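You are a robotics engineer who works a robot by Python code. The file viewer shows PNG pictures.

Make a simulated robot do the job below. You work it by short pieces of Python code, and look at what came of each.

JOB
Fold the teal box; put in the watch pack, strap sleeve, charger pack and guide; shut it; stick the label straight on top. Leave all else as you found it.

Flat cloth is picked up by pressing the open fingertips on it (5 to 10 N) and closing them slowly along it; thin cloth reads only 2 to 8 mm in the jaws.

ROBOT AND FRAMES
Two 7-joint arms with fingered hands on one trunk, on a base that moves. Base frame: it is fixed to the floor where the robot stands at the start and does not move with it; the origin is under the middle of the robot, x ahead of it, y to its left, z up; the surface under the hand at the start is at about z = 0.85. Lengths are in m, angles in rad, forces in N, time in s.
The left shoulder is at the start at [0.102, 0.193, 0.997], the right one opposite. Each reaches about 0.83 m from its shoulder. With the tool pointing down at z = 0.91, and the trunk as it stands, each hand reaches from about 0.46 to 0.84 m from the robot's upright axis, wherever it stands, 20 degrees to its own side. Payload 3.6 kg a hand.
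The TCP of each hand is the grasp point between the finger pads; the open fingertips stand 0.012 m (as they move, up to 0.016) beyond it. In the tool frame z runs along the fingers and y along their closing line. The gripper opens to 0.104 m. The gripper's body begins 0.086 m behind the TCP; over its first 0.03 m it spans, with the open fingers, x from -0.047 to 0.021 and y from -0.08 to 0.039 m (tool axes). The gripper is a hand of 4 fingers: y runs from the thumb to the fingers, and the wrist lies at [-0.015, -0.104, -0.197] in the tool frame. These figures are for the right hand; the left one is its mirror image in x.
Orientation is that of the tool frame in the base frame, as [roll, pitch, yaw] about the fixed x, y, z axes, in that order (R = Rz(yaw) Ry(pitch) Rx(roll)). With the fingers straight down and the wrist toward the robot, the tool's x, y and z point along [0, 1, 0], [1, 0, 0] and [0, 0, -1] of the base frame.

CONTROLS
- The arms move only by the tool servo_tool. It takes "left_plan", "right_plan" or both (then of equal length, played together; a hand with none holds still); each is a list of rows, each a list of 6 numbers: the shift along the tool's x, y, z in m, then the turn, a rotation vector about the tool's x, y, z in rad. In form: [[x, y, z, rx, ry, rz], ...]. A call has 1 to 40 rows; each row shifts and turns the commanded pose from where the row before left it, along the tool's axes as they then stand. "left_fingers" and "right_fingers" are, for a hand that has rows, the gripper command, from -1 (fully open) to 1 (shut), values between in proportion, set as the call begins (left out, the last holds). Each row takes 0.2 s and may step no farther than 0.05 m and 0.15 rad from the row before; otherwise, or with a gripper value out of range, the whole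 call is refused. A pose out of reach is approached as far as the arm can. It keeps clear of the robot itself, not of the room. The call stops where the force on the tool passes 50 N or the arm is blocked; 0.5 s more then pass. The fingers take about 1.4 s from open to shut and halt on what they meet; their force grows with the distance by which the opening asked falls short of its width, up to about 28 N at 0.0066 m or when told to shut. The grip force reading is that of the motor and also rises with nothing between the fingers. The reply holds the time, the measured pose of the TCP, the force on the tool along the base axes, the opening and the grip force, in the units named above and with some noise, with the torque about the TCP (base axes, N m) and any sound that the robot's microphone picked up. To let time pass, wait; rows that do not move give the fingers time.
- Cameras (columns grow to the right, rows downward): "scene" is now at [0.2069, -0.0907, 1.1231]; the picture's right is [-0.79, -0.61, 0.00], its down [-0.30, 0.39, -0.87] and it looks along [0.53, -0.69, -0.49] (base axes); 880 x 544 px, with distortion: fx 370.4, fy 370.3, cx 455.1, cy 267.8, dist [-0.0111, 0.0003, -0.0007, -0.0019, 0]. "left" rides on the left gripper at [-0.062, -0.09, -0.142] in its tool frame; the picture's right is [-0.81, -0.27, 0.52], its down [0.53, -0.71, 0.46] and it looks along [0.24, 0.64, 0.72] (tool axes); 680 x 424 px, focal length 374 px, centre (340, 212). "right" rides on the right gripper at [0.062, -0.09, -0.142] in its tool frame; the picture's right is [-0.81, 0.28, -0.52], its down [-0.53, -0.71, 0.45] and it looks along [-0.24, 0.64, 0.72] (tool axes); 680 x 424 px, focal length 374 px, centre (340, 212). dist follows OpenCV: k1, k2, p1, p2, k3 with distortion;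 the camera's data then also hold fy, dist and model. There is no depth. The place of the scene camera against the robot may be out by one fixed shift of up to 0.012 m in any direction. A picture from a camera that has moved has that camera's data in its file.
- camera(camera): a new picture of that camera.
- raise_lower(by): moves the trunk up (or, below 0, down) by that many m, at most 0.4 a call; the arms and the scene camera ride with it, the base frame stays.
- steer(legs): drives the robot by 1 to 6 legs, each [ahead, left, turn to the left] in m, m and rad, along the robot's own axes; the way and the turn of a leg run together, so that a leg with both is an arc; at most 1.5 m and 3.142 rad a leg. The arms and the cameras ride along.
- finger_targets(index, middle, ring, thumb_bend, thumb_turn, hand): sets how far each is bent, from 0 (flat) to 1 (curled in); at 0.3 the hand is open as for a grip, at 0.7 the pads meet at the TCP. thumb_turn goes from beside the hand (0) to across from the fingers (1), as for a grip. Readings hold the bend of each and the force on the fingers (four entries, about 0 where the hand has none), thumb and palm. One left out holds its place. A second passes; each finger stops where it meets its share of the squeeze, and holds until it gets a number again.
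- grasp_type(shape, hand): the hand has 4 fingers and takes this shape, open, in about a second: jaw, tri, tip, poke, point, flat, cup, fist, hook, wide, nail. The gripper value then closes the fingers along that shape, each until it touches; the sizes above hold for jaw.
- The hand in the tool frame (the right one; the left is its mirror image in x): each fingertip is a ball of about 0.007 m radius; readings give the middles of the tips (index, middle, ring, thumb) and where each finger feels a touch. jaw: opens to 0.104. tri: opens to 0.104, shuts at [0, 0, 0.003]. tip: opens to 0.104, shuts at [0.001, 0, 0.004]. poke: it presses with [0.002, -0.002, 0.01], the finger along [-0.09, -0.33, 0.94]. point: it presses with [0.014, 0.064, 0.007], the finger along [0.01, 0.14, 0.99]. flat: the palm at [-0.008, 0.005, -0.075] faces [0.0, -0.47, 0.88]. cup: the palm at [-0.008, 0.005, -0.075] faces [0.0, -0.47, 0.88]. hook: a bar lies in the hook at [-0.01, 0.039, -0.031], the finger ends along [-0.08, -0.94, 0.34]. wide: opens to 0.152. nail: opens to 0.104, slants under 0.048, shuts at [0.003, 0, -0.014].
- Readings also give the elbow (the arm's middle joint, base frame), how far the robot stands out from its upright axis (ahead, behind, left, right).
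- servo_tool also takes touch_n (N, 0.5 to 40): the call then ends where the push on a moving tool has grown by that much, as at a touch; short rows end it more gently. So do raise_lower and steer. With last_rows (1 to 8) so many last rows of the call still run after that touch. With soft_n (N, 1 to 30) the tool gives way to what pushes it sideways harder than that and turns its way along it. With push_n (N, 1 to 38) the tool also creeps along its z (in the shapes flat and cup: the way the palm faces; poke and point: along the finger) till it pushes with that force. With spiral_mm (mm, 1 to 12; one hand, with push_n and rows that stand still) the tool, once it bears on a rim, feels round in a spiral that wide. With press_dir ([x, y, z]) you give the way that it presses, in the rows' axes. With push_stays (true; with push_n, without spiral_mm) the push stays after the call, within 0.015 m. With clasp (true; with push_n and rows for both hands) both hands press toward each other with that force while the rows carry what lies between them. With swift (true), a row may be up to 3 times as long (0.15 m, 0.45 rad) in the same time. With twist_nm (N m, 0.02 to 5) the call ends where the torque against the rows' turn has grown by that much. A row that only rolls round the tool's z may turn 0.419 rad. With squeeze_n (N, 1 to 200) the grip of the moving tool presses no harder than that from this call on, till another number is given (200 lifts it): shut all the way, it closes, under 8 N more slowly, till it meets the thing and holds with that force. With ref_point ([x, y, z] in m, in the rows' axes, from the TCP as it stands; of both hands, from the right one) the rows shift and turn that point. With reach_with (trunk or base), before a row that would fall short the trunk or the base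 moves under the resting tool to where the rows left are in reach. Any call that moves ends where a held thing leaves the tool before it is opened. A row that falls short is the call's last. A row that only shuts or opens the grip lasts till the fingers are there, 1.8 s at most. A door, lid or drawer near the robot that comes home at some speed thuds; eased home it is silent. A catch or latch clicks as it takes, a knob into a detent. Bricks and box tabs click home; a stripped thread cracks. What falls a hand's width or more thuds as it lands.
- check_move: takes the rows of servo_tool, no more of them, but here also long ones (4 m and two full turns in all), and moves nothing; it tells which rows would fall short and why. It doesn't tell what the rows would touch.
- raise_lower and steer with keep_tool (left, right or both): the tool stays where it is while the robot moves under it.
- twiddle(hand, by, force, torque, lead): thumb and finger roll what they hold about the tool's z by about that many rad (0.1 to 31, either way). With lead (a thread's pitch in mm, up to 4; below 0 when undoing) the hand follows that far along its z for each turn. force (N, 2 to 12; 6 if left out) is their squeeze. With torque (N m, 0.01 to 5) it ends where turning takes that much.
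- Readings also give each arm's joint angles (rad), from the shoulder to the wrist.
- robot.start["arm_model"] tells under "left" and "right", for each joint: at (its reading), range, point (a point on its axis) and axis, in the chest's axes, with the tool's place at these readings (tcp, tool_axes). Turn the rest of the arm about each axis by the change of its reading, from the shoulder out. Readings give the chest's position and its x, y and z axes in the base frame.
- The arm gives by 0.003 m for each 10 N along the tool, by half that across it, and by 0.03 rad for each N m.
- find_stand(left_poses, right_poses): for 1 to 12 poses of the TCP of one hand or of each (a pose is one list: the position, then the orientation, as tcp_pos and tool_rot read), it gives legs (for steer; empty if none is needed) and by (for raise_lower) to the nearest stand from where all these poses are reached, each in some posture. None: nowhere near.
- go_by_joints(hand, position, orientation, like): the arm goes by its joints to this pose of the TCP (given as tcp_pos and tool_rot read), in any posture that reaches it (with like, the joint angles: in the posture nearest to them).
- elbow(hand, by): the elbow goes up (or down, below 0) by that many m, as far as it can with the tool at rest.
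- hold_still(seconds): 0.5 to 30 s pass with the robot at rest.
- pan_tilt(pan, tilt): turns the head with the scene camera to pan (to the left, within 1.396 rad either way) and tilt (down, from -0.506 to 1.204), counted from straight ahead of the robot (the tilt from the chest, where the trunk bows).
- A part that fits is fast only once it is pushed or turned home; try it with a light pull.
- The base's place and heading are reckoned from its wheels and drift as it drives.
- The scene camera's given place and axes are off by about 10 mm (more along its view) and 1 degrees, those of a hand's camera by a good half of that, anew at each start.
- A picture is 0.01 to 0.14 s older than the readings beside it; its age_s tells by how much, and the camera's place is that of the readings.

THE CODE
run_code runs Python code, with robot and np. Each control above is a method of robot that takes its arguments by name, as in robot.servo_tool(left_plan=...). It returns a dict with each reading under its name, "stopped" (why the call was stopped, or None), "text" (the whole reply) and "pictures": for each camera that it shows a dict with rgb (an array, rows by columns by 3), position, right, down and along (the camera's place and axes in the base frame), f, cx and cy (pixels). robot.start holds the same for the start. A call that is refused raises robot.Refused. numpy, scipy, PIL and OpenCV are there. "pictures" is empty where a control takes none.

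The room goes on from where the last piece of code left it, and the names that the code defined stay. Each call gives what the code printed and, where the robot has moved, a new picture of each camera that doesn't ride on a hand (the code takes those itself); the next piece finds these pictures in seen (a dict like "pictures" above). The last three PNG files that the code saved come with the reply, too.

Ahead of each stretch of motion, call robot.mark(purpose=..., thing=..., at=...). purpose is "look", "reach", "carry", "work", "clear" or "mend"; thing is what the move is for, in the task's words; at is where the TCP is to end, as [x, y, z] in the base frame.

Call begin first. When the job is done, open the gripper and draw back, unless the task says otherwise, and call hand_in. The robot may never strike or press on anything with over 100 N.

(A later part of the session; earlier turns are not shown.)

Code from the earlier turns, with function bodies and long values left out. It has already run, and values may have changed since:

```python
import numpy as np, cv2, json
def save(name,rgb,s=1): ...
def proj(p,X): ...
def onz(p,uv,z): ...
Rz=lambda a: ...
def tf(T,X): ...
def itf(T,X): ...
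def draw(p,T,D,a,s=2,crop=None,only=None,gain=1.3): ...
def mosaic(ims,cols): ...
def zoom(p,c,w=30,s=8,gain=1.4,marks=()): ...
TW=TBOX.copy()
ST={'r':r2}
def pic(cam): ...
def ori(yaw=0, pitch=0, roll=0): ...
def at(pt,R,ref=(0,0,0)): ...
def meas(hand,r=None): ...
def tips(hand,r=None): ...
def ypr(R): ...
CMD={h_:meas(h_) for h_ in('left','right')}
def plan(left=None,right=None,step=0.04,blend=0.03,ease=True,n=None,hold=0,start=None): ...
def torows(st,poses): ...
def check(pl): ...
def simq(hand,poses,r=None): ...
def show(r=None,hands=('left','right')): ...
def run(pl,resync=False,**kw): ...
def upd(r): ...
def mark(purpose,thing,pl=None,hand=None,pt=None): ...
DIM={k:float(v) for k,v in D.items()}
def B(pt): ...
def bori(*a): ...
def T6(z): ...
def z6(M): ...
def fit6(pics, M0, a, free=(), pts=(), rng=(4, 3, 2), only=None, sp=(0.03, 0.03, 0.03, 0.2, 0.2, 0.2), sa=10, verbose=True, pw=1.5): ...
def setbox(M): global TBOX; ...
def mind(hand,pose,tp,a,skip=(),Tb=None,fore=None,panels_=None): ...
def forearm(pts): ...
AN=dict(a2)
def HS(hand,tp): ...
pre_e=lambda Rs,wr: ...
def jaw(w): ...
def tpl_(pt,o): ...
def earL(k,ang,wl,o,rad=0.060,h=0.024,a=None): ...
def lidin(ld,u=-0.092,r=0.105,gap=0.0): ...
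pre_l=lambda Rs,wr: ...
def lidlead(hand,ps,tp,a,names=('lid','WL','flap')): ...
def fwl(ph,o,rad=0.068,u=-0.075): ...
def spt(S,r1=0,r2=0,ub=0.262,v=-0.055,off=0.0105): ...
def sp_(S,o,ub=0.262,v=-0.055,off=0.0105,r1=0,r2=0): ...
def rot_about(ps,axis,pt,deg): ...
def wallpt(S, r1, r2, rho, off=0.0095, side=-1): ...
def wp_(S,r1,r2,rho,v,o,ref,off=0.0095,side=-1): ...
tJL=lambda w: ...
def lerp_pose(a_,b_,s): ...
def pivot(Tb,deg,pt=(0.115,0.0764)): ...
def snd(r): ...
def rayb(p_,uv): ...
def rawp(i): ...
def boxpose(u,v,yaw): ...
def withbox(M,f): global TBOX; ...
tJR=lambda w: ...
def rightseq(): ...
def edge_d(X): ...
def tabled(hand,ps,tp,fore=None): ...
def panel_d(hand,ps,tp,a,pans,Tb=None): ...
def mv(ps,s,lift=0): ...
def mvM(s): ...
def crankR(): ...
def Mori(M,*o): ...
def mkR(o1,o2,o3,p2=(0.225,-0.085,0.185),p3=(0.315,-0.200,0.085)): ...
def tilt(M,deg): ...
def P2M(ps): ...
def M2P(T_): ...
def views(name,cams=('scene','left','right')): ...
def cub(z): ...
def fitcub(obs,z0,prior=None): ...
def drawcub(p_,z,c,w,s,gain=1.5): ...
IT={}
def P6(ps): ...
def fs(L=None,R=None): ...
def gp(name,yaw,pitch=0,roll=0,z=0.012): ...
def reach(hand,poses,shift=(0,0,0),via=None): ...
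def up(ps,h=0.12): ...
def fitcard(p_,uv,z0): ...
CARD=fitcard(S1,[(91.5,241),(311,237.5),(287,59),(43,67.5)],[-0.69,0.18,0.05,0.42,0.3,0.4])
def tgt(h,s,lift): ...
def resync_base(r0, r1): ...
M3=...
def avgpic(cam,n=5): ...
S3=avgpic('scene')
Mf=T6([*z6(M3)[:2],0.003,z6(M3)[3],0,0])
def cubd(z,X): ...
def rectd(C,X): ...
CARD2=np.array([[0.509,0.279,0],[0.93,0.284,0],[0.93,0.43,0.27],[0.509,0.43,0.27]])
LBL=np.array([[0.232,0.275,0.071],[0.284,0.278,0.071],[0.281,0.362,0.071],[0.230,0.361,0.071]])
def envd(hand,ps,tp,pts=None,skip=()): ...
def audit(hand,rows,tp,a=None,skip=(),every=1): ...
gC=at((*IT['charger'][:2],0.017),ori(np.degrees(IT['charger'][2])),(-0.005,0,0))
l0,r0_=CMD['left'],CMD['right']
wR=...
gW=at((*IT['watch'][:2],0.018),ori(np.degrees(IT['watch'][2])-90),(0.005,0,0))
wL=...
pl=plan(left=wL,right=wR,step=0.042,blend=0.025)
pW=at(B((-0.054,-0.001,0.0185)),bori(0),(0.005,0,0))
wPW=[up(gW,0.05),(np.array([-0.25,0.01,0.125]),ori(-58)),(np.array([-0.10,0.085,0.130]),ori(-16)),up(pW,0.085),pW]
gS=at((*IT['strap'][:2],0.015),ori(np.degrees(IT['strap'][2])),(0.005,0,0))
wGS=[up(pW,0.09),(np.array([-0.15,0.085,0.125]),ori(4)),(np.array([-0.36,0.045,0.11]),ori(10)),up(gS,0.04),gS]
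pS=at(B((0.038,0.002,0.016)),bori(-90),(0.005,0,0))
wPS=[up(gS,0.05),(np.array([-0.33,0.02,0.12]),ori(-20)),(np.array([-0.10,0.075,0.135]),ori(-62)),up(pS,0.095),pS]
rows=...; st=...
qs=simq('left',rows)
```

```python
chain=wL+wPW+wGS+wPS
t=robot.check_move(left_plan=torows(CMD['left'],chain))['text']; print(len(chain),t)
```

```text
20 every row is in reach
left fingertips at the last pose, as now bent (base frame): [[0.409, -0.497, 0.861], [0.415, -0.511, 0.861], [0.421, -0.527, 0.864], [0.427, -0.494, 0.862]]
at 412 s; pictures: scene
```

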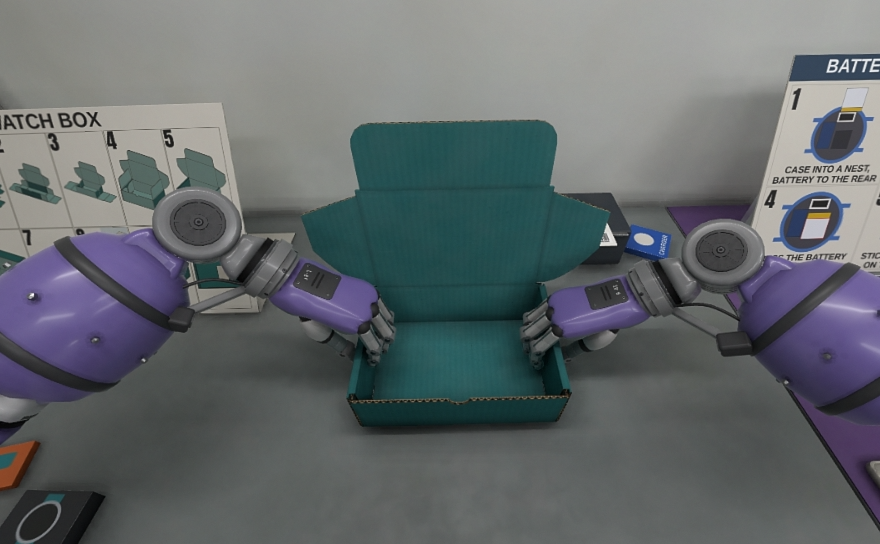

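```python
pl=plan(left=wL,right=wR,step=0.042,blend=0.025)
for h in pl: pl[h]=[CMD[h],CMD[h]]+pl[h][:-1]+[lerp_pose(pl[h][-2],pl[h][-1],0.7),pl[h][-1]]
mark('reach','watch pack',pl,'left')
r=run(pl,left_fingers=1-2*0.092/0.104,right_fingers=1-2*0.088/0.104); show(r); print(snd(r))
p=pic('scene'); pl_=pic('left'); pr_=pic('right')
def cubov(p_,names,s=1.6,gain=1.3):
    im=cv2.resize(np.clip(np.asarray(p_['rgb'])*gain,0,255).astype(np.uint8),None,fx=s,fy=s,interpolation=cv2.INTER_CUBIC)
    for nm in names:
        C=cub(IT[nm]) if isinstance(nm,str) else cub(nm)
        for k1 in C:
            for k2 in C:
                if k1<k2 and sum(a!=b for a,b in zip(k1,k2))==1:
                    X=tf(TW,[C[k1],C[k2]])
                    if ((X-p_['position'])@np.array(p_['along'])).min()<0.02: continue
                    uv=(proj(p_,X)+.5)*s-.5
                    cv2.line(im,tuple(np.round(uv[0]*4).astype(int)),tuple(np.round(uv[1]*4).astype(int)),(255,40,40),1,cv2.LINE_AA,2)
    return im
save('b.png',cubov(pl_,['watch','strap','guide'])); save('c.png',cubov(pr_,['charger','disp']))
M3,aa3=fit6([p],Mf,AN,free=('Bk','lid','F'),rng=(8,5,3,2),sa=3,sp=(.03,.03,.001,.2,.005,.005))
save('a.png',draw(p,TW@M3,DIM,aa3,s=2.6,crop=(280,700,100,450)))
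```

```text
t 419.6 stopped: None {'left_touch': [[-0.0064, 0.0532, 0.0095], [0.01, 0.0551, 0.0101], None, None], "left joints allow a turn about the tool's z of": [1.92, -1.92], "right joints allow a turn about the tool's z of": [0.698, -1.047]}
  left tcp [-379.5  -98.5   28.6] cmd err [-2.1  5.4 10.6] ypr [-89.9   1.8  -0.2] F [-2.6 -1.9 22.4] gap 0.0895 ff [0.8, 21.4, 0.0, 0.0, 0.0, 0.0] bend [0.35, 0.35, 0.35, 0.36, 0.98]
     tips [[-326.9, -104.1, 26.7], [-324.8, -88.4, 28.7], [-325.3, -71.3, 29.8], [-433.3, -97.6, 23.7]] elbow [-446. -299.  414.] q [ 0.65  1.79 -0.96  1.74  2.51 -1.06 -2.12]
  right tcp [377.8 353.   15.4] cmd err [ 5.7 -4.2 -1.6] ypr [-26.2  -0.5  -0.3] F [ 0.8 -0.1 -0.3] gap 0.089 ff [0.1, 0.0, 0.1, 0.0, 0.0, 0.1] bend [0.35, 0.36, 0.36, 0.38, 0.98]
     tips [[393.9, 399.9, 8.4], [410.2, 393.1, 10.6], [426.0, 387.0, 15.0], [354.3, 306.4, 13.3]] elbow [385. -29. 217.] q [ 1.33  0.56 -0.7   1.    0.43 -1.14  0.76]
[]
base at [ 42.8 106.9   2.1] yaw,roll,pitch [ 2.7 -0.1 -0.1] {'Bk': 89.6, 'lid': -1.3, 'F': 58.8} n [84] rms 1.08
at 420 s; pictures: scene, b.png, c.png, a.png
```

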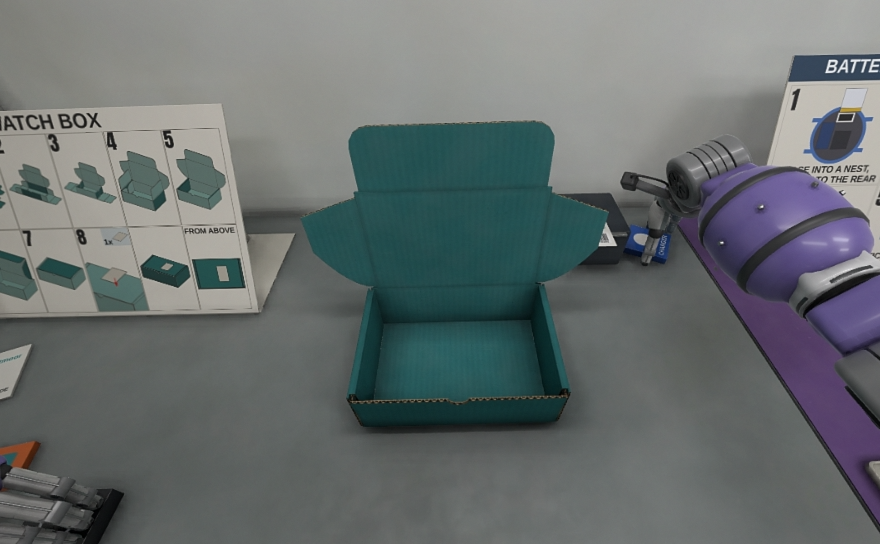

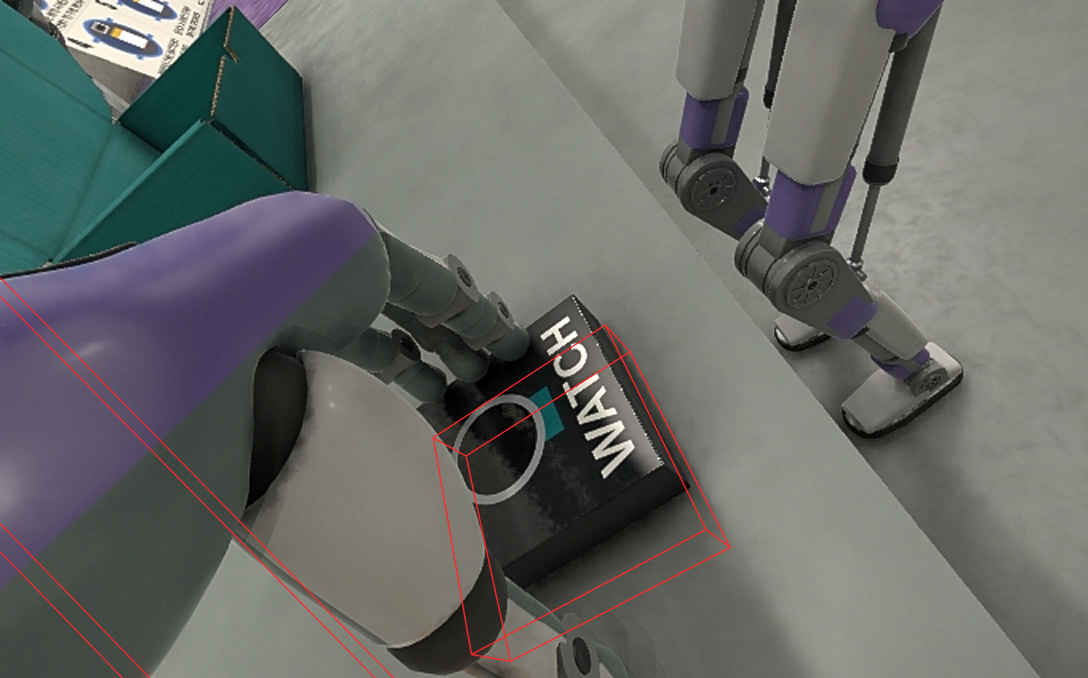

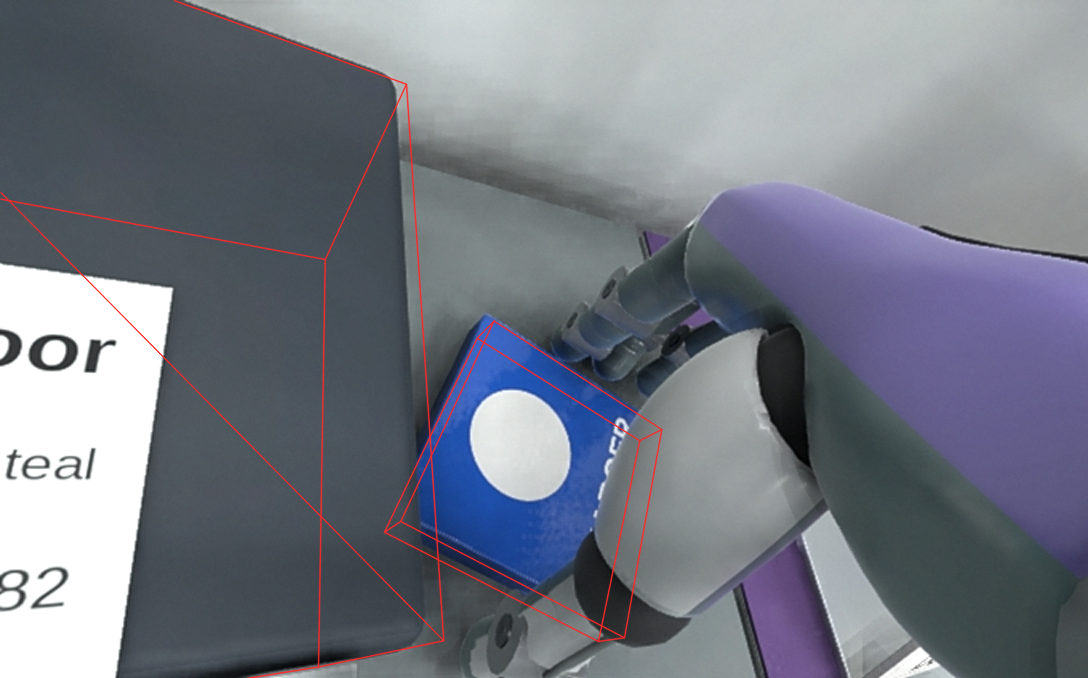

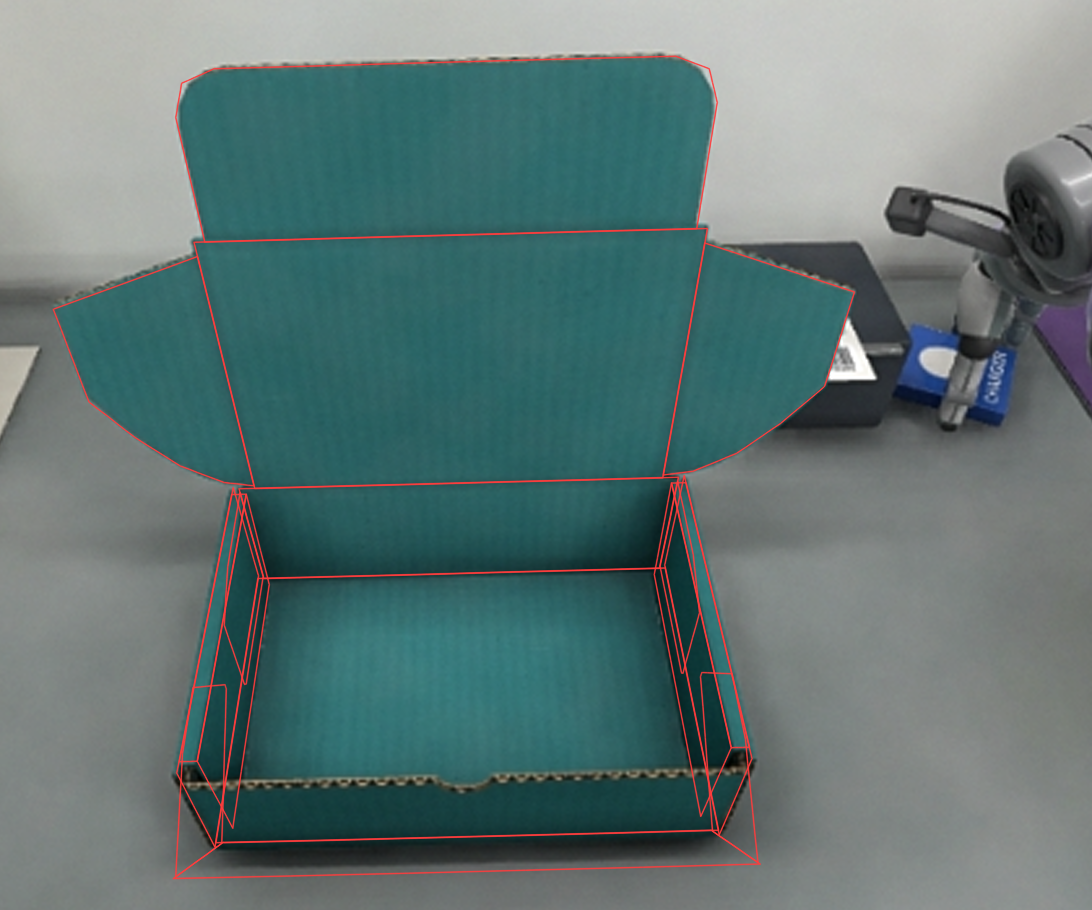

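```python
Mf=T6([*z6(M3)[:2],0.003,z6(M3)[3],0,0]); setbox(Mf)
pa=avgpic('left',3); pb=avgpic('right',3)
save('a.png',mosaic([zoom(pa,(385,260),w=110,s=4,gain=1.8)],1))
save('b.png',mosaic([zoom(pb,(335,290),w=110,s=4,gain=1.4)],1))
```

```text
at 420 s; pictures: a.png, b.png
```

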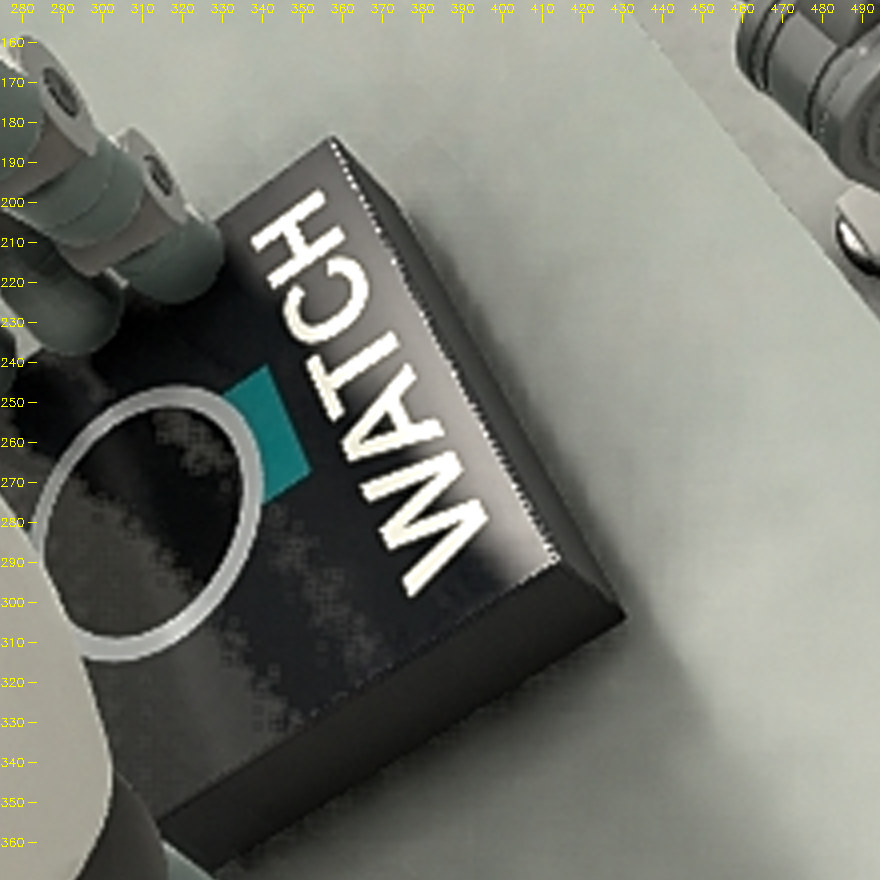

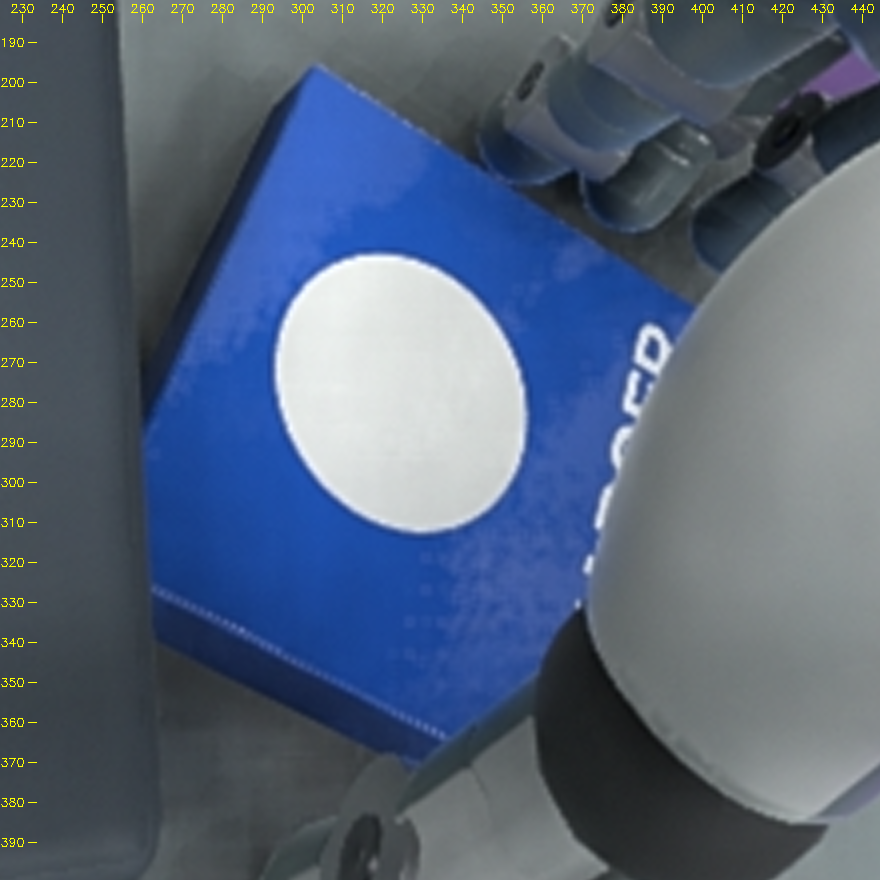

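```python
IT0={k:v.copy() for k,v in IT.items()}
zW=fitcub([(pa,(1,-1,1),(357.3,183.5)),(pa,(-1,-1,1),(413.5,289.5)),(pa,(-1,-1,0),(431,303.5))],IT['watch']+[0.02,0,0,0,0,0],prior=[(3,0.074,0.0003),(4,0.074,0.0003),(5,0.019,0.0005)])
X=itf(TW,onz(pa,[(413.5,289.5),(315,353),(357.3,183.5),(329,204)],0.85+0.019)); print((X*1000).round(1))
X=itf(TW,onz(pb,[(303.5,195.5),(397,255),(262,327),(336,364),(261,289)],0.85+0.0122)); print((X*1000).round(1))
d1=X[1]-X[0]; d2=X[3]-X[2]; print(np.degrees(np.arctan2(d1[1],d1[0])),np.degrees(np.arctan2(d2[1],d2[0])))
mR=meas('right'); print('in tool frame',((X-mR[0])@mR[1]*1000).round(1), np.array(ST['r']['right_fingertips'])*1000)
```

```text
centre [-358.7  -94.5] yaw 3.3 size [74.  74.  19.1] rms 0.42
[[-393.1 -133.2   19. ]
 [-396.9  -78.8   19. ]
 [-319.7 -129.3   19. ]
 [-320.9 -109.1   19. ]]
[[357.7 404.3  12.2]
 [413.5 377.8  12.2]
 [334.4 338.4  12.2]
 [367.1 323.2  12.2]
 [334.2 353.9  12.2]]
-25.35806579294712 -24.93648177095283
in tool frame [[ 40.7  37.2   2.6]
 [-21.1  38.1   3. ]
 [ 32.5 -32.2   3.3]
 [ -3.5 -31.4   3.5]
 [ 39.5 -18.4   3.1]] [[  6.2  49.3   6.5]
 [-11.4  50.4   4.4]
 [-28.3  51.8   0.1]
 [  0.5 -52.1   2.6]]
at 420 s; pictures: none, as the robot has not moved
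```

```python
IT['watch']=zW.copy()
pl_=avgpic('left',3); pr_=avgpic('right',3); ps_=avgpic('scene',2)
save('a.png',cubov(pl_,['watch','strap','guide'])); save('b.png',cubov(pr_,['charger','disp'])); save('c.png',cubov(ps_,['watch','strap','guide','charger','disp'],s=1.4))
show()
for n in ['pW','wPW','gS','wGS','pS','wPS']:
    v=globals()[n]
    if isinstance(v,tuple): print(n,(v[0]*1000).round(1),ypr(v[1]))
    else: print(n,[((x[0]*1000).round(1).tolist(),ypr(x[1]).tolist()) for x in v])
```

```text
t 419.6 stopped: None {'left_touch': [[-0.0064, 0.0532, 0.0095], [0.01, 0.0551, 0.0101], None, None], "left joints allow a turn about the tool's z of": [1.92, -1.92], "right joints allow a turn about the tool's z of": [0.698, -1.047]}
  left tcp [-379.5  -98.5   28.6] cmd err [-2.1  5.4 10.6] ypr [-89.9   1.8  -0.2] F [-2.6 -1.9 22.4] gap 0.0895 ff [0.8, 21.4, 0.0, 0.0, 0.0, 0.0] bend [0.35, 0.35, 0.35, 0.36, 0.98]
     tips [[-326.9, -104.1, 26.7], [-324.8, -88.4, 28.7], [-325.3, -71.3, 29.8], [-433.3, -97.6, 23.7]] elbow [-446. -299.  414.] q [ 0.65  1.79 -0.96  1.74  2.51 -1.06 -2.12]
  right tcp [377.8 353.   15.4] cmd err [ 5.7 -4.2 -1.6] ypr [-26.2  -0.5  -0.3] F [ 0.8 -0.1 -0.3] gap 0.089 ff [0.1, 0.0, 0.1, 0.0, 0.0, 0.1] bend [0.35, 0.36, 0.36, 0.38, 0.98]
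     tips [[393.9, 399.9, 8.4], [410.2, 393.1, 10.6], [426.0, 387.0, 15.0], [354.3, 306.4, 13.3]] elbow [385. -29. 217.] q [ 1.33  0.56 -0.7   1.    0.43 -1.14  0.76]
pW [ -6.6 103.8  18.5] [2.7 0.  0. ]
wPW [([-377.4, -103.9, 68.0], [-89.2, 0.0, 0.0]), ([-250.0, 10.0, 125.0], [-58.0, 0.0, 0.0]), ([-100.0, 85.0, 130.0], [-16.0, 0.0, 0.0]), ([-6.6, 103.8, 103.5], [2.7, 0.0, 0.0]), ([-6.6, 103.8, 18.5], [2.7, 0.0, 0.0])]
gS [-514.6  -48.2   15. ] [14.9  0.   0. ]
wGS [([-6.6, 103.8, 108.5], [2.7, 0.0, 0.0]), ([-150.0, 85.0, 125.0], [4.0, 0.0, 0.0]), ([-360.0, 45.0, 110.0], [10.0, 0.0, 0.0]), ([-514.6, -48.2, 55.0], [14.9, 0.0, 0.0]), ([-514.6, -48.2, 15.0], [14.9, 0.0, 0.0])]
pS [ 80.4 105.9  16. ] [-87.3   0.    0. ]
wPS [([-514.6, -48.2, 65.0], [14.9, 0.0, 0.0]), ([-330.0, 20.0, 120.0], [-20.0, 0.0, 0.0]), ([-100.0, 75.0, 135.0], [-62.0, 0.0, 0.0]), ([80.4, 105.9, 111.0], [-87.3, 0.0, 0.0]), ([80.4, 105.9, 16.0], [-87.3, 0.0, 0.0])]
at 420 s; pictures: a.png, b.png, c.png
```

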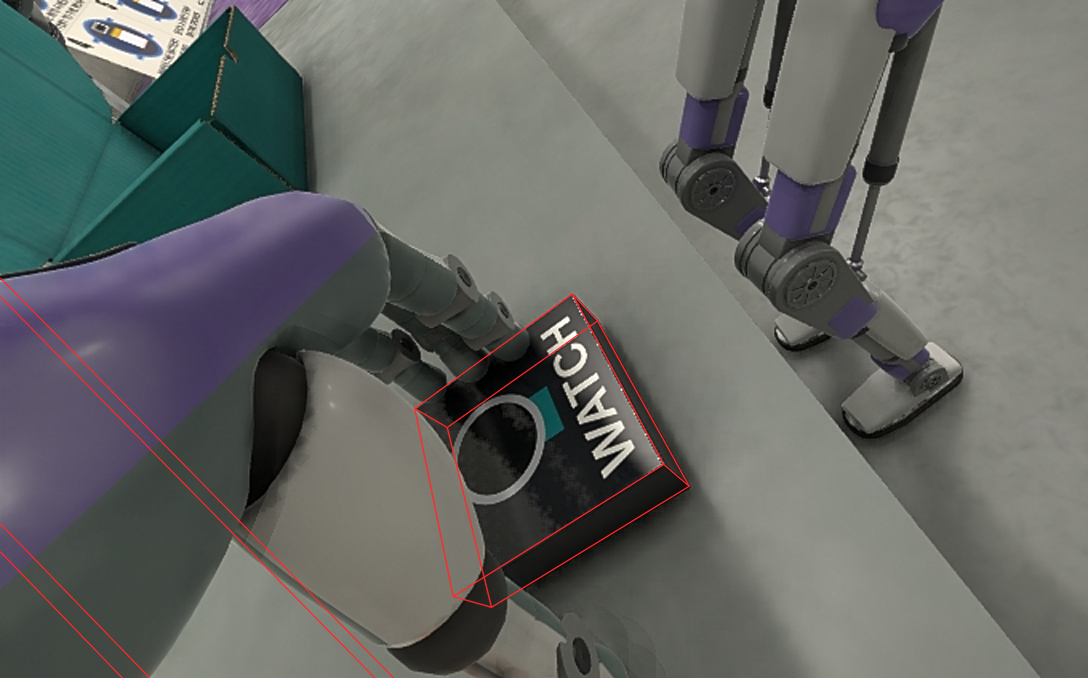

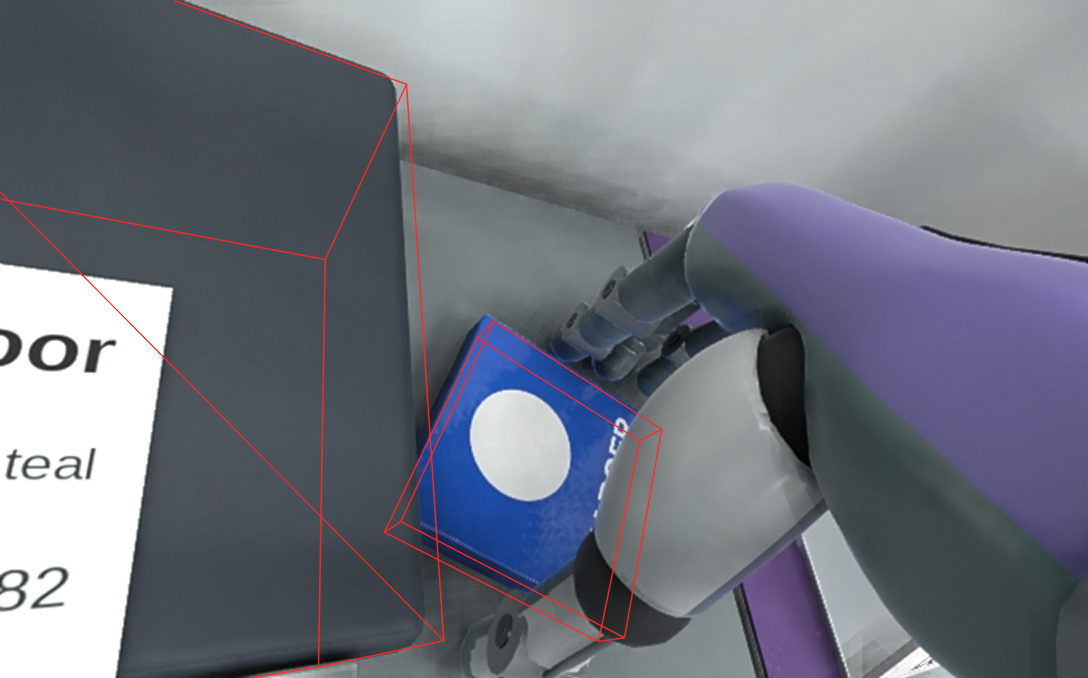

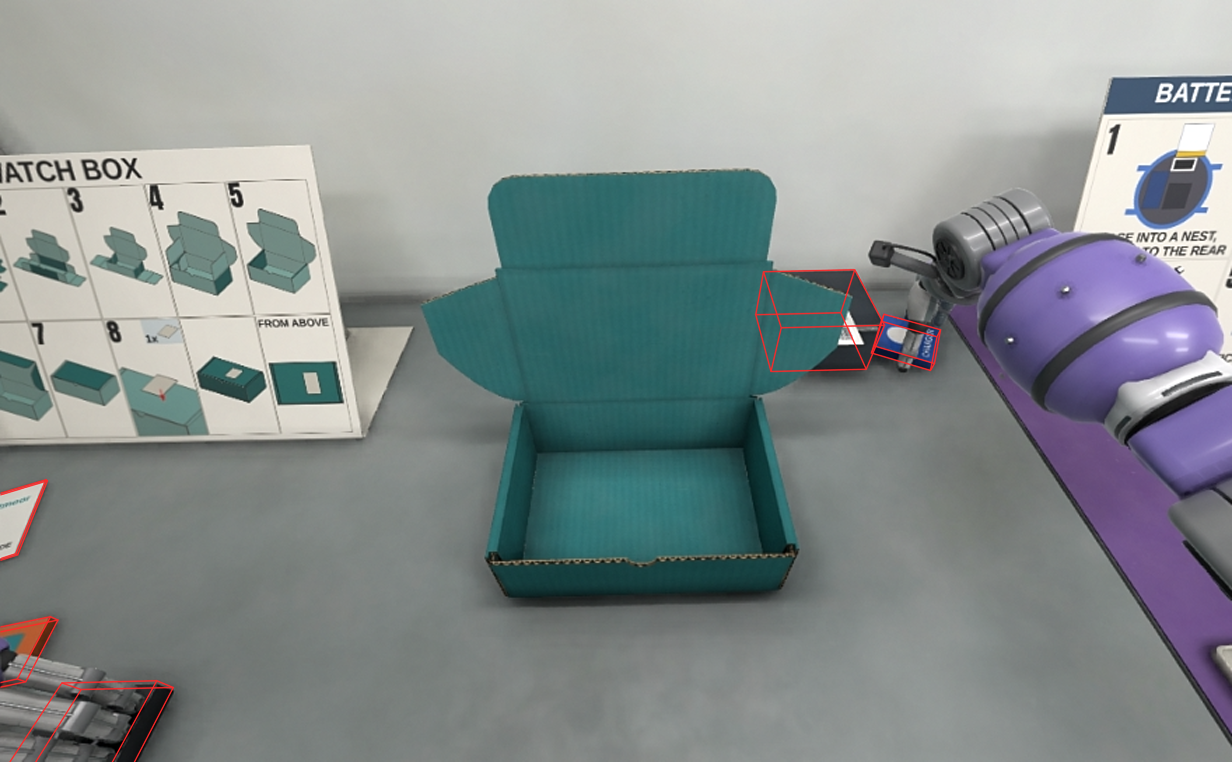

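```python
CMD['right']=meas('right')
pR=meas('right'); gC=(np.r_[(pR[0]+pR[1]@[0,0.003,0])[:2],0.0132],ori(-25.4,1.8,0))
c0=CMD['left']
# standing offset of the left command (v): fold it into CMD
CMD['left']=(c0[0]+[-0.001,0.0055,0],c0[1])
RW=ori(-86.7,0,0); gW=at([zW[0],zW[1],0.016],RW,(0.005,0,0))
print((gW[0]*1000).round(1),(gC[0]*1000).round(1))
pl=plan(left=[(np.r_[CMD['left'][0][:2],0.040],c0[1]),(np.r_[gW[0][:2],0.040],RW)],right=[gC],step=0.012,blend=0.006)
print(len(pl['left']),[(x[0]*1000).round(1).tolist() for x in pl['left']])
mark('mend','watch pack',pl,'left')
r=run(pl); show(); snd(r)
pl_=avgpic('left',2); save('a.png',cubov(pl_,['watch']))
```

```text
[-358.4  -99.4   16. ] [379.1 355.7  13.2]
5 [[-378.4, -98.4, 22.7], [-378.4, -98.4, 33.1], [-373.5, -98.6, 40.0], [-363.1, -99.2, 40.0], [-358.4, -99.4, 40.0]]
t 421.7 stopped: None {"left joints allow a turn about the tool's z of": [2.094, -1.92], "right joints allow a turn about the tool's z of": [0.873, -1.047]}
  left tcp [-360.  -101.8   42.2] cmd err [-1.6 -2.4  2.2] ypr [-87.9  -0.1  -0.5] F [ 0.1 -0.2 -0.4] gap 0.0907 ff [0.0, 0.0, 0.0, 0.0, 0.1, 0.0] bend [0.35, 0.35, 0.35, 0.36, 0.98]
     tips [[-307.4, -105.6, 38.5], [-307.4, -89.2, 37.0], [-306.9, -72.8, 41.4], [-413.9, -102.8, 39.1]] elbow [-444. -303.  433.] q [ 0.66  1.86 -0.97  1.87  2.49 -0.96 -2.03]
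  right tcp [379.4 354.3  13.2] cmd err [ 0.4 -1.4 -0. ] ypr [-25.5   2.   -0.3] F [-0.8  0.8  0.4] gap 0.089 ff [0.0, 0.0, 0.0, 0.0, 0.0, 0.0] bend [0.35, 0.36, 0.36, 0.38, 0.98]
     tips [[395.2, 401.6, 8.4], [411.5, 395.0, 10.6], [427.3, 388.8, 15.1], [356.6, 307.6, 8.8]] elbow [389. -36. 210.] q [ 1.3   0.58 -0.7   1.04  0.4  -1.11  0.78]
at 422 s; pictures: scene, a.png
```

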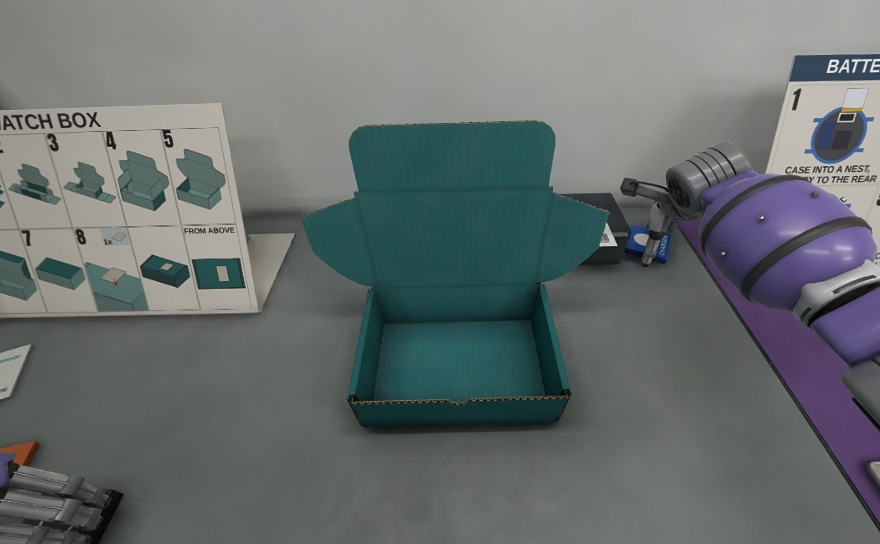

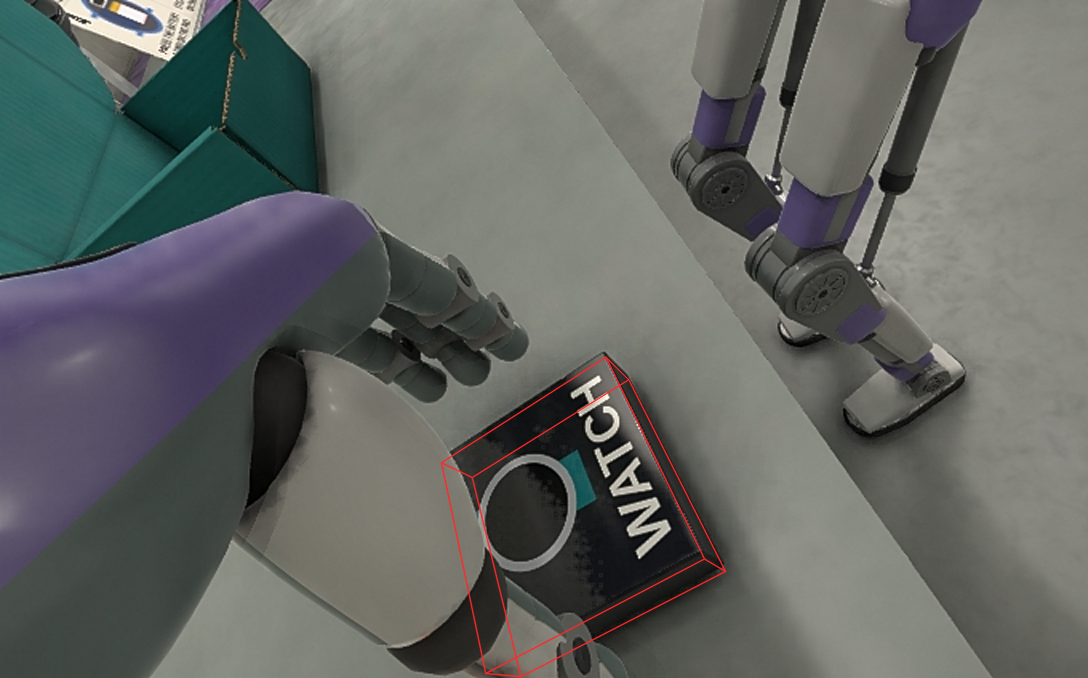

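```python
CMD['left']=meas('left'); CMD['right']=meas('right')
gW=at([zW[0],zW[1],0.0155],RW,(0.005,0,0))
pl=plan(left=[gW],step=0.012)
mark('reach','watch pack',pl,'left')
r=run(pl); show(hands=('left',))
if np.linalg.norm(r['left_ft_force'])<3:
    r=upd(robot.servo_tool(left_plan=[[0]*6],right_plan=[[0]*6],left_fingers=1,right_fingers=1,squeeze_n=14)); show(); snd(r)
pl_=avgpic('left',2); pr_=avgpic('right',2); save('a.png',cubov(pl_,['watch'])); save('b.png',cubov(pr_,['charger']))
```

```text
t 422.8 stopped: None {"left joints allow a turn about the tool's z of": [2.094, -1.92]}
  left tcp [-357.4  -98.6   14.6] cmd err [ 1.   0.9 -0.9] ypr [-86.7  -0.1  -0.1] F [-0.4 -0.8 -0.2] gap 0.0907 ff [0.1, 0.0, 0.1, 0.0, 0.1, 0.1] bend [0.35, 0.35, 0.35, 0.36, 0.98]
     tips [[-304.7, -101.2, 10.9], [-305.1, -84.8, 9.5], [-304.9, -68.4, 14.1], [-411.3, -100.7, 11.5]] elbow [-447. -298.  411.] q [ 0.64  1.79 -0.99  1.84  2.47 -0.91 -2.03]
t 424.5 stopped: None {'left_mean force': [0.13, 0.05, 0.19], 'left_touch': [[-0.006, 0.0385, 0.004], [0.0102, 0.0395, 0.0035], [0.0268, 0.0382, 0.0003], [-0.001, -0.0364, 0.0035]], 'right_mean force': [-0.12, 0.01, 0.2], 'right_touch': [[0.0061, 0.0403, 0.0019], [-0.0108, 0.0389, 0.0035], [-0.027, 0.0392, 0.0025], [0.001, -0.0313, 0.0037]], "left joints allow a turn about the tool's z of": [2.094, -1.92], "right joints allow a turn about the tool's z of": [0.873, -1.047]}
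  left tcp [-357.7  -98.6   14.5] cmd err [ 0.8  0.8 -1. ] ypr [-86.7  -0.1   0. ] F [-0.1  0.7 -0.1] gap 0.0703 ff [7.0, 3.5, 2.5, 0.0, 13.5, 0.0] bend [0.42, 0.42, 0.43, 0.45, 0.99]
     tips [[-314.0, -102.4, 10.4], [-313.5, -85.0, 10.5], [-316.6, -68.6, 14.5], [-397.9, -102.1, 12.4]] elbow [-447. -298.  411.] q [ 0.64  1.79 -0.99  1.84  2.47 -0.91 -2.03]
  right tcp [379.7 354.4  13.2] cmd err [0.2 0.  0. ] ypr [-25.5   2.   -0.3] F [ 0.7  0.1 -0.1] gap 0.0702 ff [2.9, 7.9, 1.7, 0.0, 13.0, 0.0] bend [0.37, 0.42, 0.42, 0.49, 0.99]
     tips [[394.8, 398.1, 9.7], [408.7, 389.5, 10.6], [422.2, 382.8, 14.6], [363.5, 322.6, 8.9]] elbow [389. -34. 211.] q [ 1.3   0.58 -0.7   1.04  0.4  -1.11  0.78]
at 424 s; pictures: scene, a.png, b.png
```

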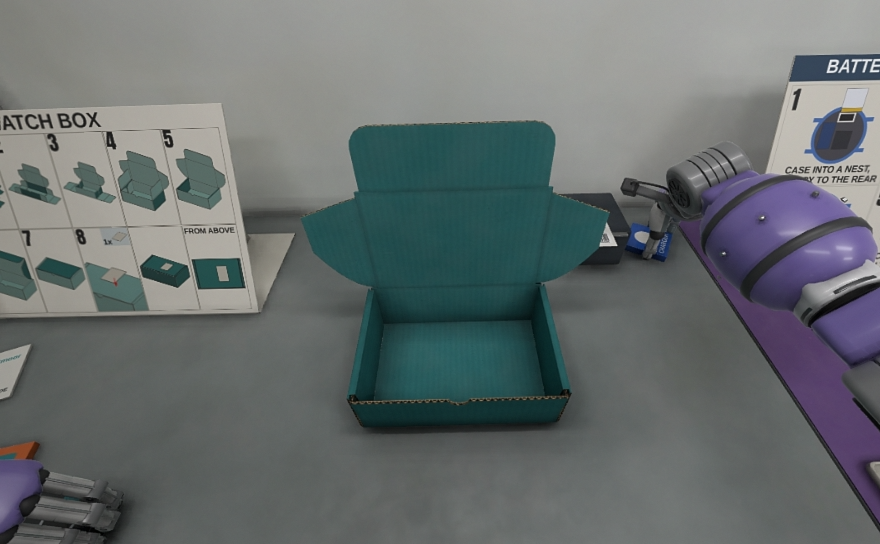

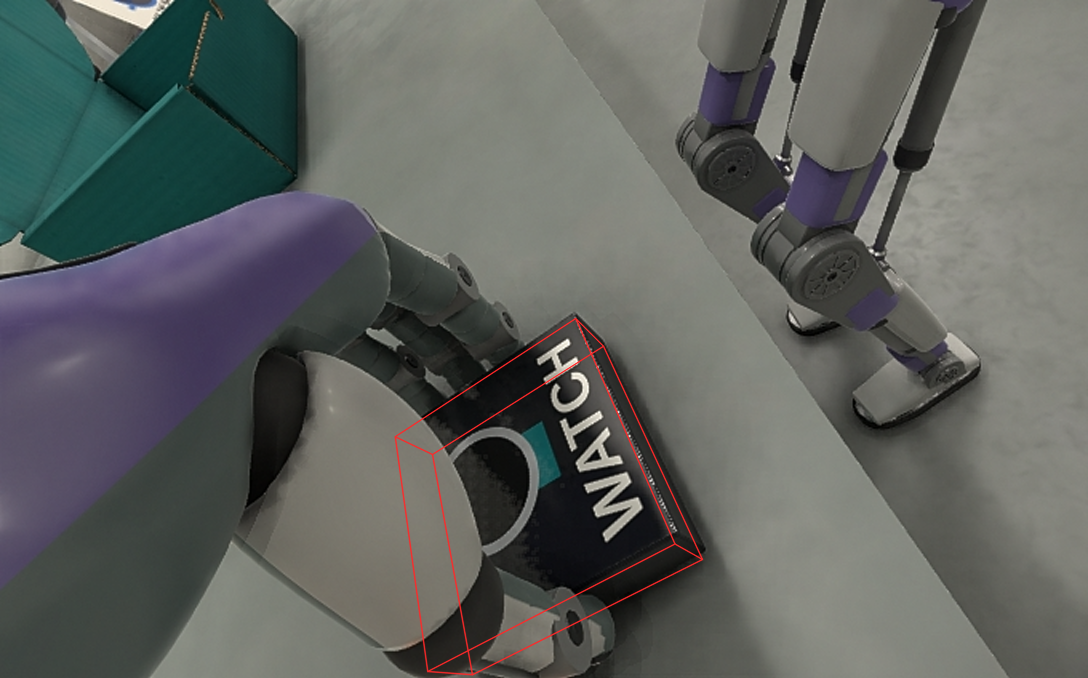

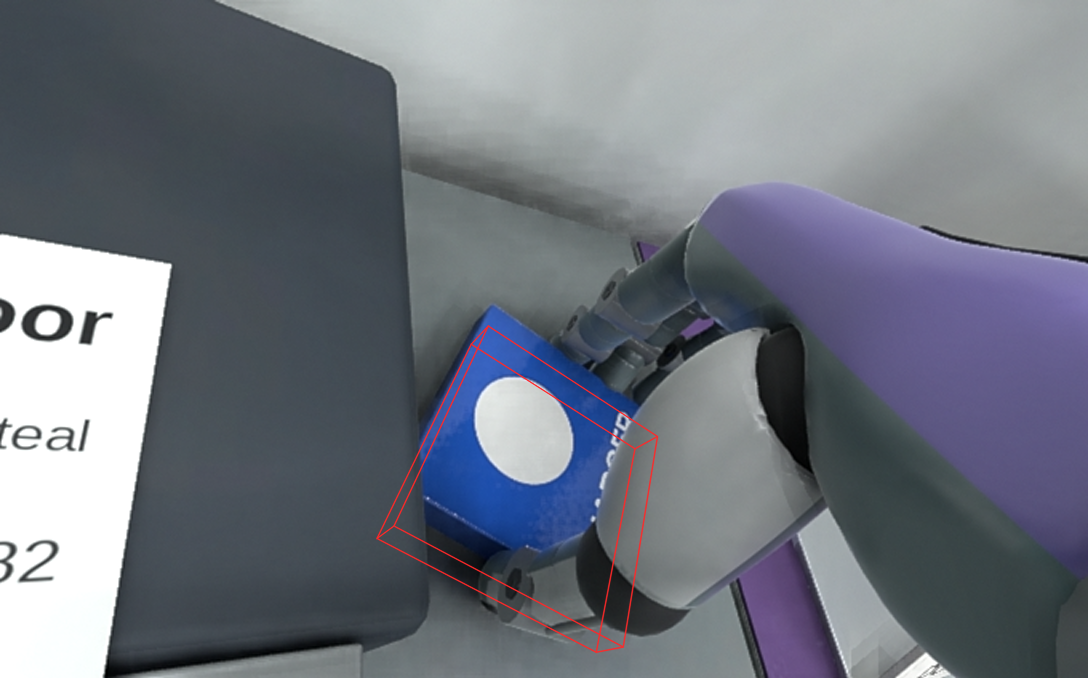

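```python
CMD['left']=meas('left'); CMD['right']=meas('right')
hW=meas('left')
print(AN, (z6(Mf)*[1000,1000,1000,57.3,57.3,57.3]).round(1))
tpl=(tips('left')-hW[0])@hW[1]; print(tpl.round(4))
wp=[(hW[0]+[0,0,0.055],hW[1])]+wPW[1:3]+[(pW[0]+[0,0,0.095],pW[1])]
pl=plan(left=wp,step=0.04,blend=0.04)
check(pl)
audit('left',pl['left']+[(pW[0]+[0,0,dz],pW[1]) for dz in (0.06,0.03,0)],tpl,skip=('watch',))
print(mind('left',pW,tJL(0.086),AN))
```

```text
{'F': 85, 'Bk': 89.5, 'lid': -2.5, 'WR': 2.5, 'WL': 0, 'flap': -0.7590998839934658, 'BL': 90, 'BR': 90, 'FL': 90, 'FR': 90, 'SL': 90, 'R1L': 90, 'R2L': 90, 'SR': 90, 'R1R': 90, 'R2R': 90} [ 42.8 106.9   3.    2.7   0.    0. ]
[[-0.0063  0.0434  0.004 ]
 [ 0.011   0.0449  0.0039]
 [ 0.0276  0.0427 -0.0001]
 [-0.0012 -0.0404  0.0022]]
left 17 every row is in reach | left fingertips at the last pose, as now bent (base frame): [[0.512, -0.523, 0.96], [0.529, -0.519, 0.96], [0.545, -0.513, 0.964], [0.492, -0.441, 0.961]]
  0 [-358.  -99.   26.] [-87.  -0.   0.] (14.3, 'index_tip:table') (62.0, 'thumb_tip:strap') [ 0.7  1.8 -1.   1.9  2.5 -0.9 -2. ] 0.0
  1 [-357.  -98.   52.] [-86.  -0.   0.] (40.8, 'index_tip:table') (73.0, 'thumb_tip:strap') [ 0.7  1.9 -1.   1.9  2.5 -0.9 -2. ] 0.0
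  2 [-340.  -81.   78.] [-82.  -0.   0.] (66.9, 'index_tip:table') (94.0, 'thumb_tip:strap') [ 0.7  1.9 -0.9  2.   2.5 -0.9 -1.9] 0.0
  3 [-316.  -56.   91.] [-76.  -0.   0.] (79.6, 'index_tip:table') (117.0, 'thumb_tip:strap') [ 0.7  1.9 -0.8  2.   2.5 -0.8 -1.7] 0.0
  4 [-291.  -31.  104.] [-69.  -0.   0.] (92.3, 'index_tip:table') (145.0, 'thumb_tip:strap') [ 0.6  1.9 -0.7  2.1  2.5 -0.7 -1.4] 0.0
  5 [-267.   -7.  116.] [-62.  -0.   0.] (104.9, 'index_tip:table') (176.0, 'thumb_tip:strap') [ 0.5  1.9 -0.5  2.1  2.4 -0.6 -1.2] 0.0
  6 [-243.   13.  125.] [-56.  -0.   0.] (113.2, 'index_tip:table') (174.0, 'ring_tip:card') [ 0.3  2.  -0.3  2.2  2.3 -0.5 -0.9] 0.0
  7 [-219.   25.  126.] [-49.   0.   0.] (105.8, 'ring:WL') (169.0, 'ring_tip:card') [ 0.1  2.1 -0.2  2.3  2.2 -0.3 -0.7] 0.0
  8 [-196.   37.  127.] [-43.   0.   0.] (85.6, 'ring:WL') (166.0, 'ring_tip:card') [ 0.   2.3 -0.1  2.3  2.2 -0.1 -0.5] 0.0
  9 [-173.   49.  128.] [-36.   0.   0.] (67.0, 'ring:WL') (167.0, 'ring_tip:card') [-0.1  2.5 -0.1  2.4  2.3  0.2 -0.4] 0.0
  10 [-149.   60.  128.] [-30.   0.   0.] (50.6, 'ring:WL') (170.0, 'ring_tip:card') [-0.1  2.6 -0.   2.4  2.9  0.3 -0.7] 0.007
  11 [-126.   72.  129.] [-23.   0.   0.] (38.3, 'ring:WL') (176.0, 'ring_tip:card') [-0.2  2.6  0.   2.4  2.9  0.3 -0.6] 0.028
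  12 [-102.   83.  129.] [-17.   0.   0.] (29.0, 'ring:WL') (185.0, 'ring_tip:card') [-0.2  2.6  0.1  2.4  2.9  0.4 -0.5] 0.051
  13 [-72.  91. 125.] [-10.   0.   0.] (24.1, 'ring:WL') (202.0, 'ring_tip:card') [-0.3  2.6  0.1  2.4  2.9  0.5 -0.4] 0.076
  14 [-39.  97. 119.] [-4.  0.  0.] (21.0, 'ring:lid') (223.0, 'ring_tip:card') [-0.4  2.6  0.2  2.4  2.9  0.6 -0.4] 0.103
  15 [-16. 102. 115.] [1. 0. 0.] (19.3, 'ring:lid') (238.0, 'ring_tip:card') [-0.5  2.6  0.2  2.4  2.9  0.7 -0.3] 0.122
  16 [ -7. 104. 114.] [3. 0. 0.] (18.7, 'ring:lid') (245.0, 'ring_tip:card') [-0.5  2.6  0.3  2.4  2.9  0.7 -0.3] 0.13
  17 [ -7. 104.  78.] [3. 0. 0.] (16.8, 'ring:lid') (238.0, 'ring:card') [-0.7  2.6  0.3  2.3  2.9  0.8 -0.4] 0.125
  18 [ -7. 104.  48.] [3. 0. 0.] (15.3, 'ring:lid') (233.0, 'ring:card') [-0.8  2.6  0.4  2.3  2.9  0.9 -0.5] 0.121
  19 [ -7. 104.  19.] [3. 0. 0.] (4.0, 'index_tip:base') (228.0, 'ring:card') [-1.   2.6  0.5  2.2  2.9  1.  -0.5] 0.115
(np.float64(4.0), 'index_tip:base')
at 424 s; pictures: scene
```

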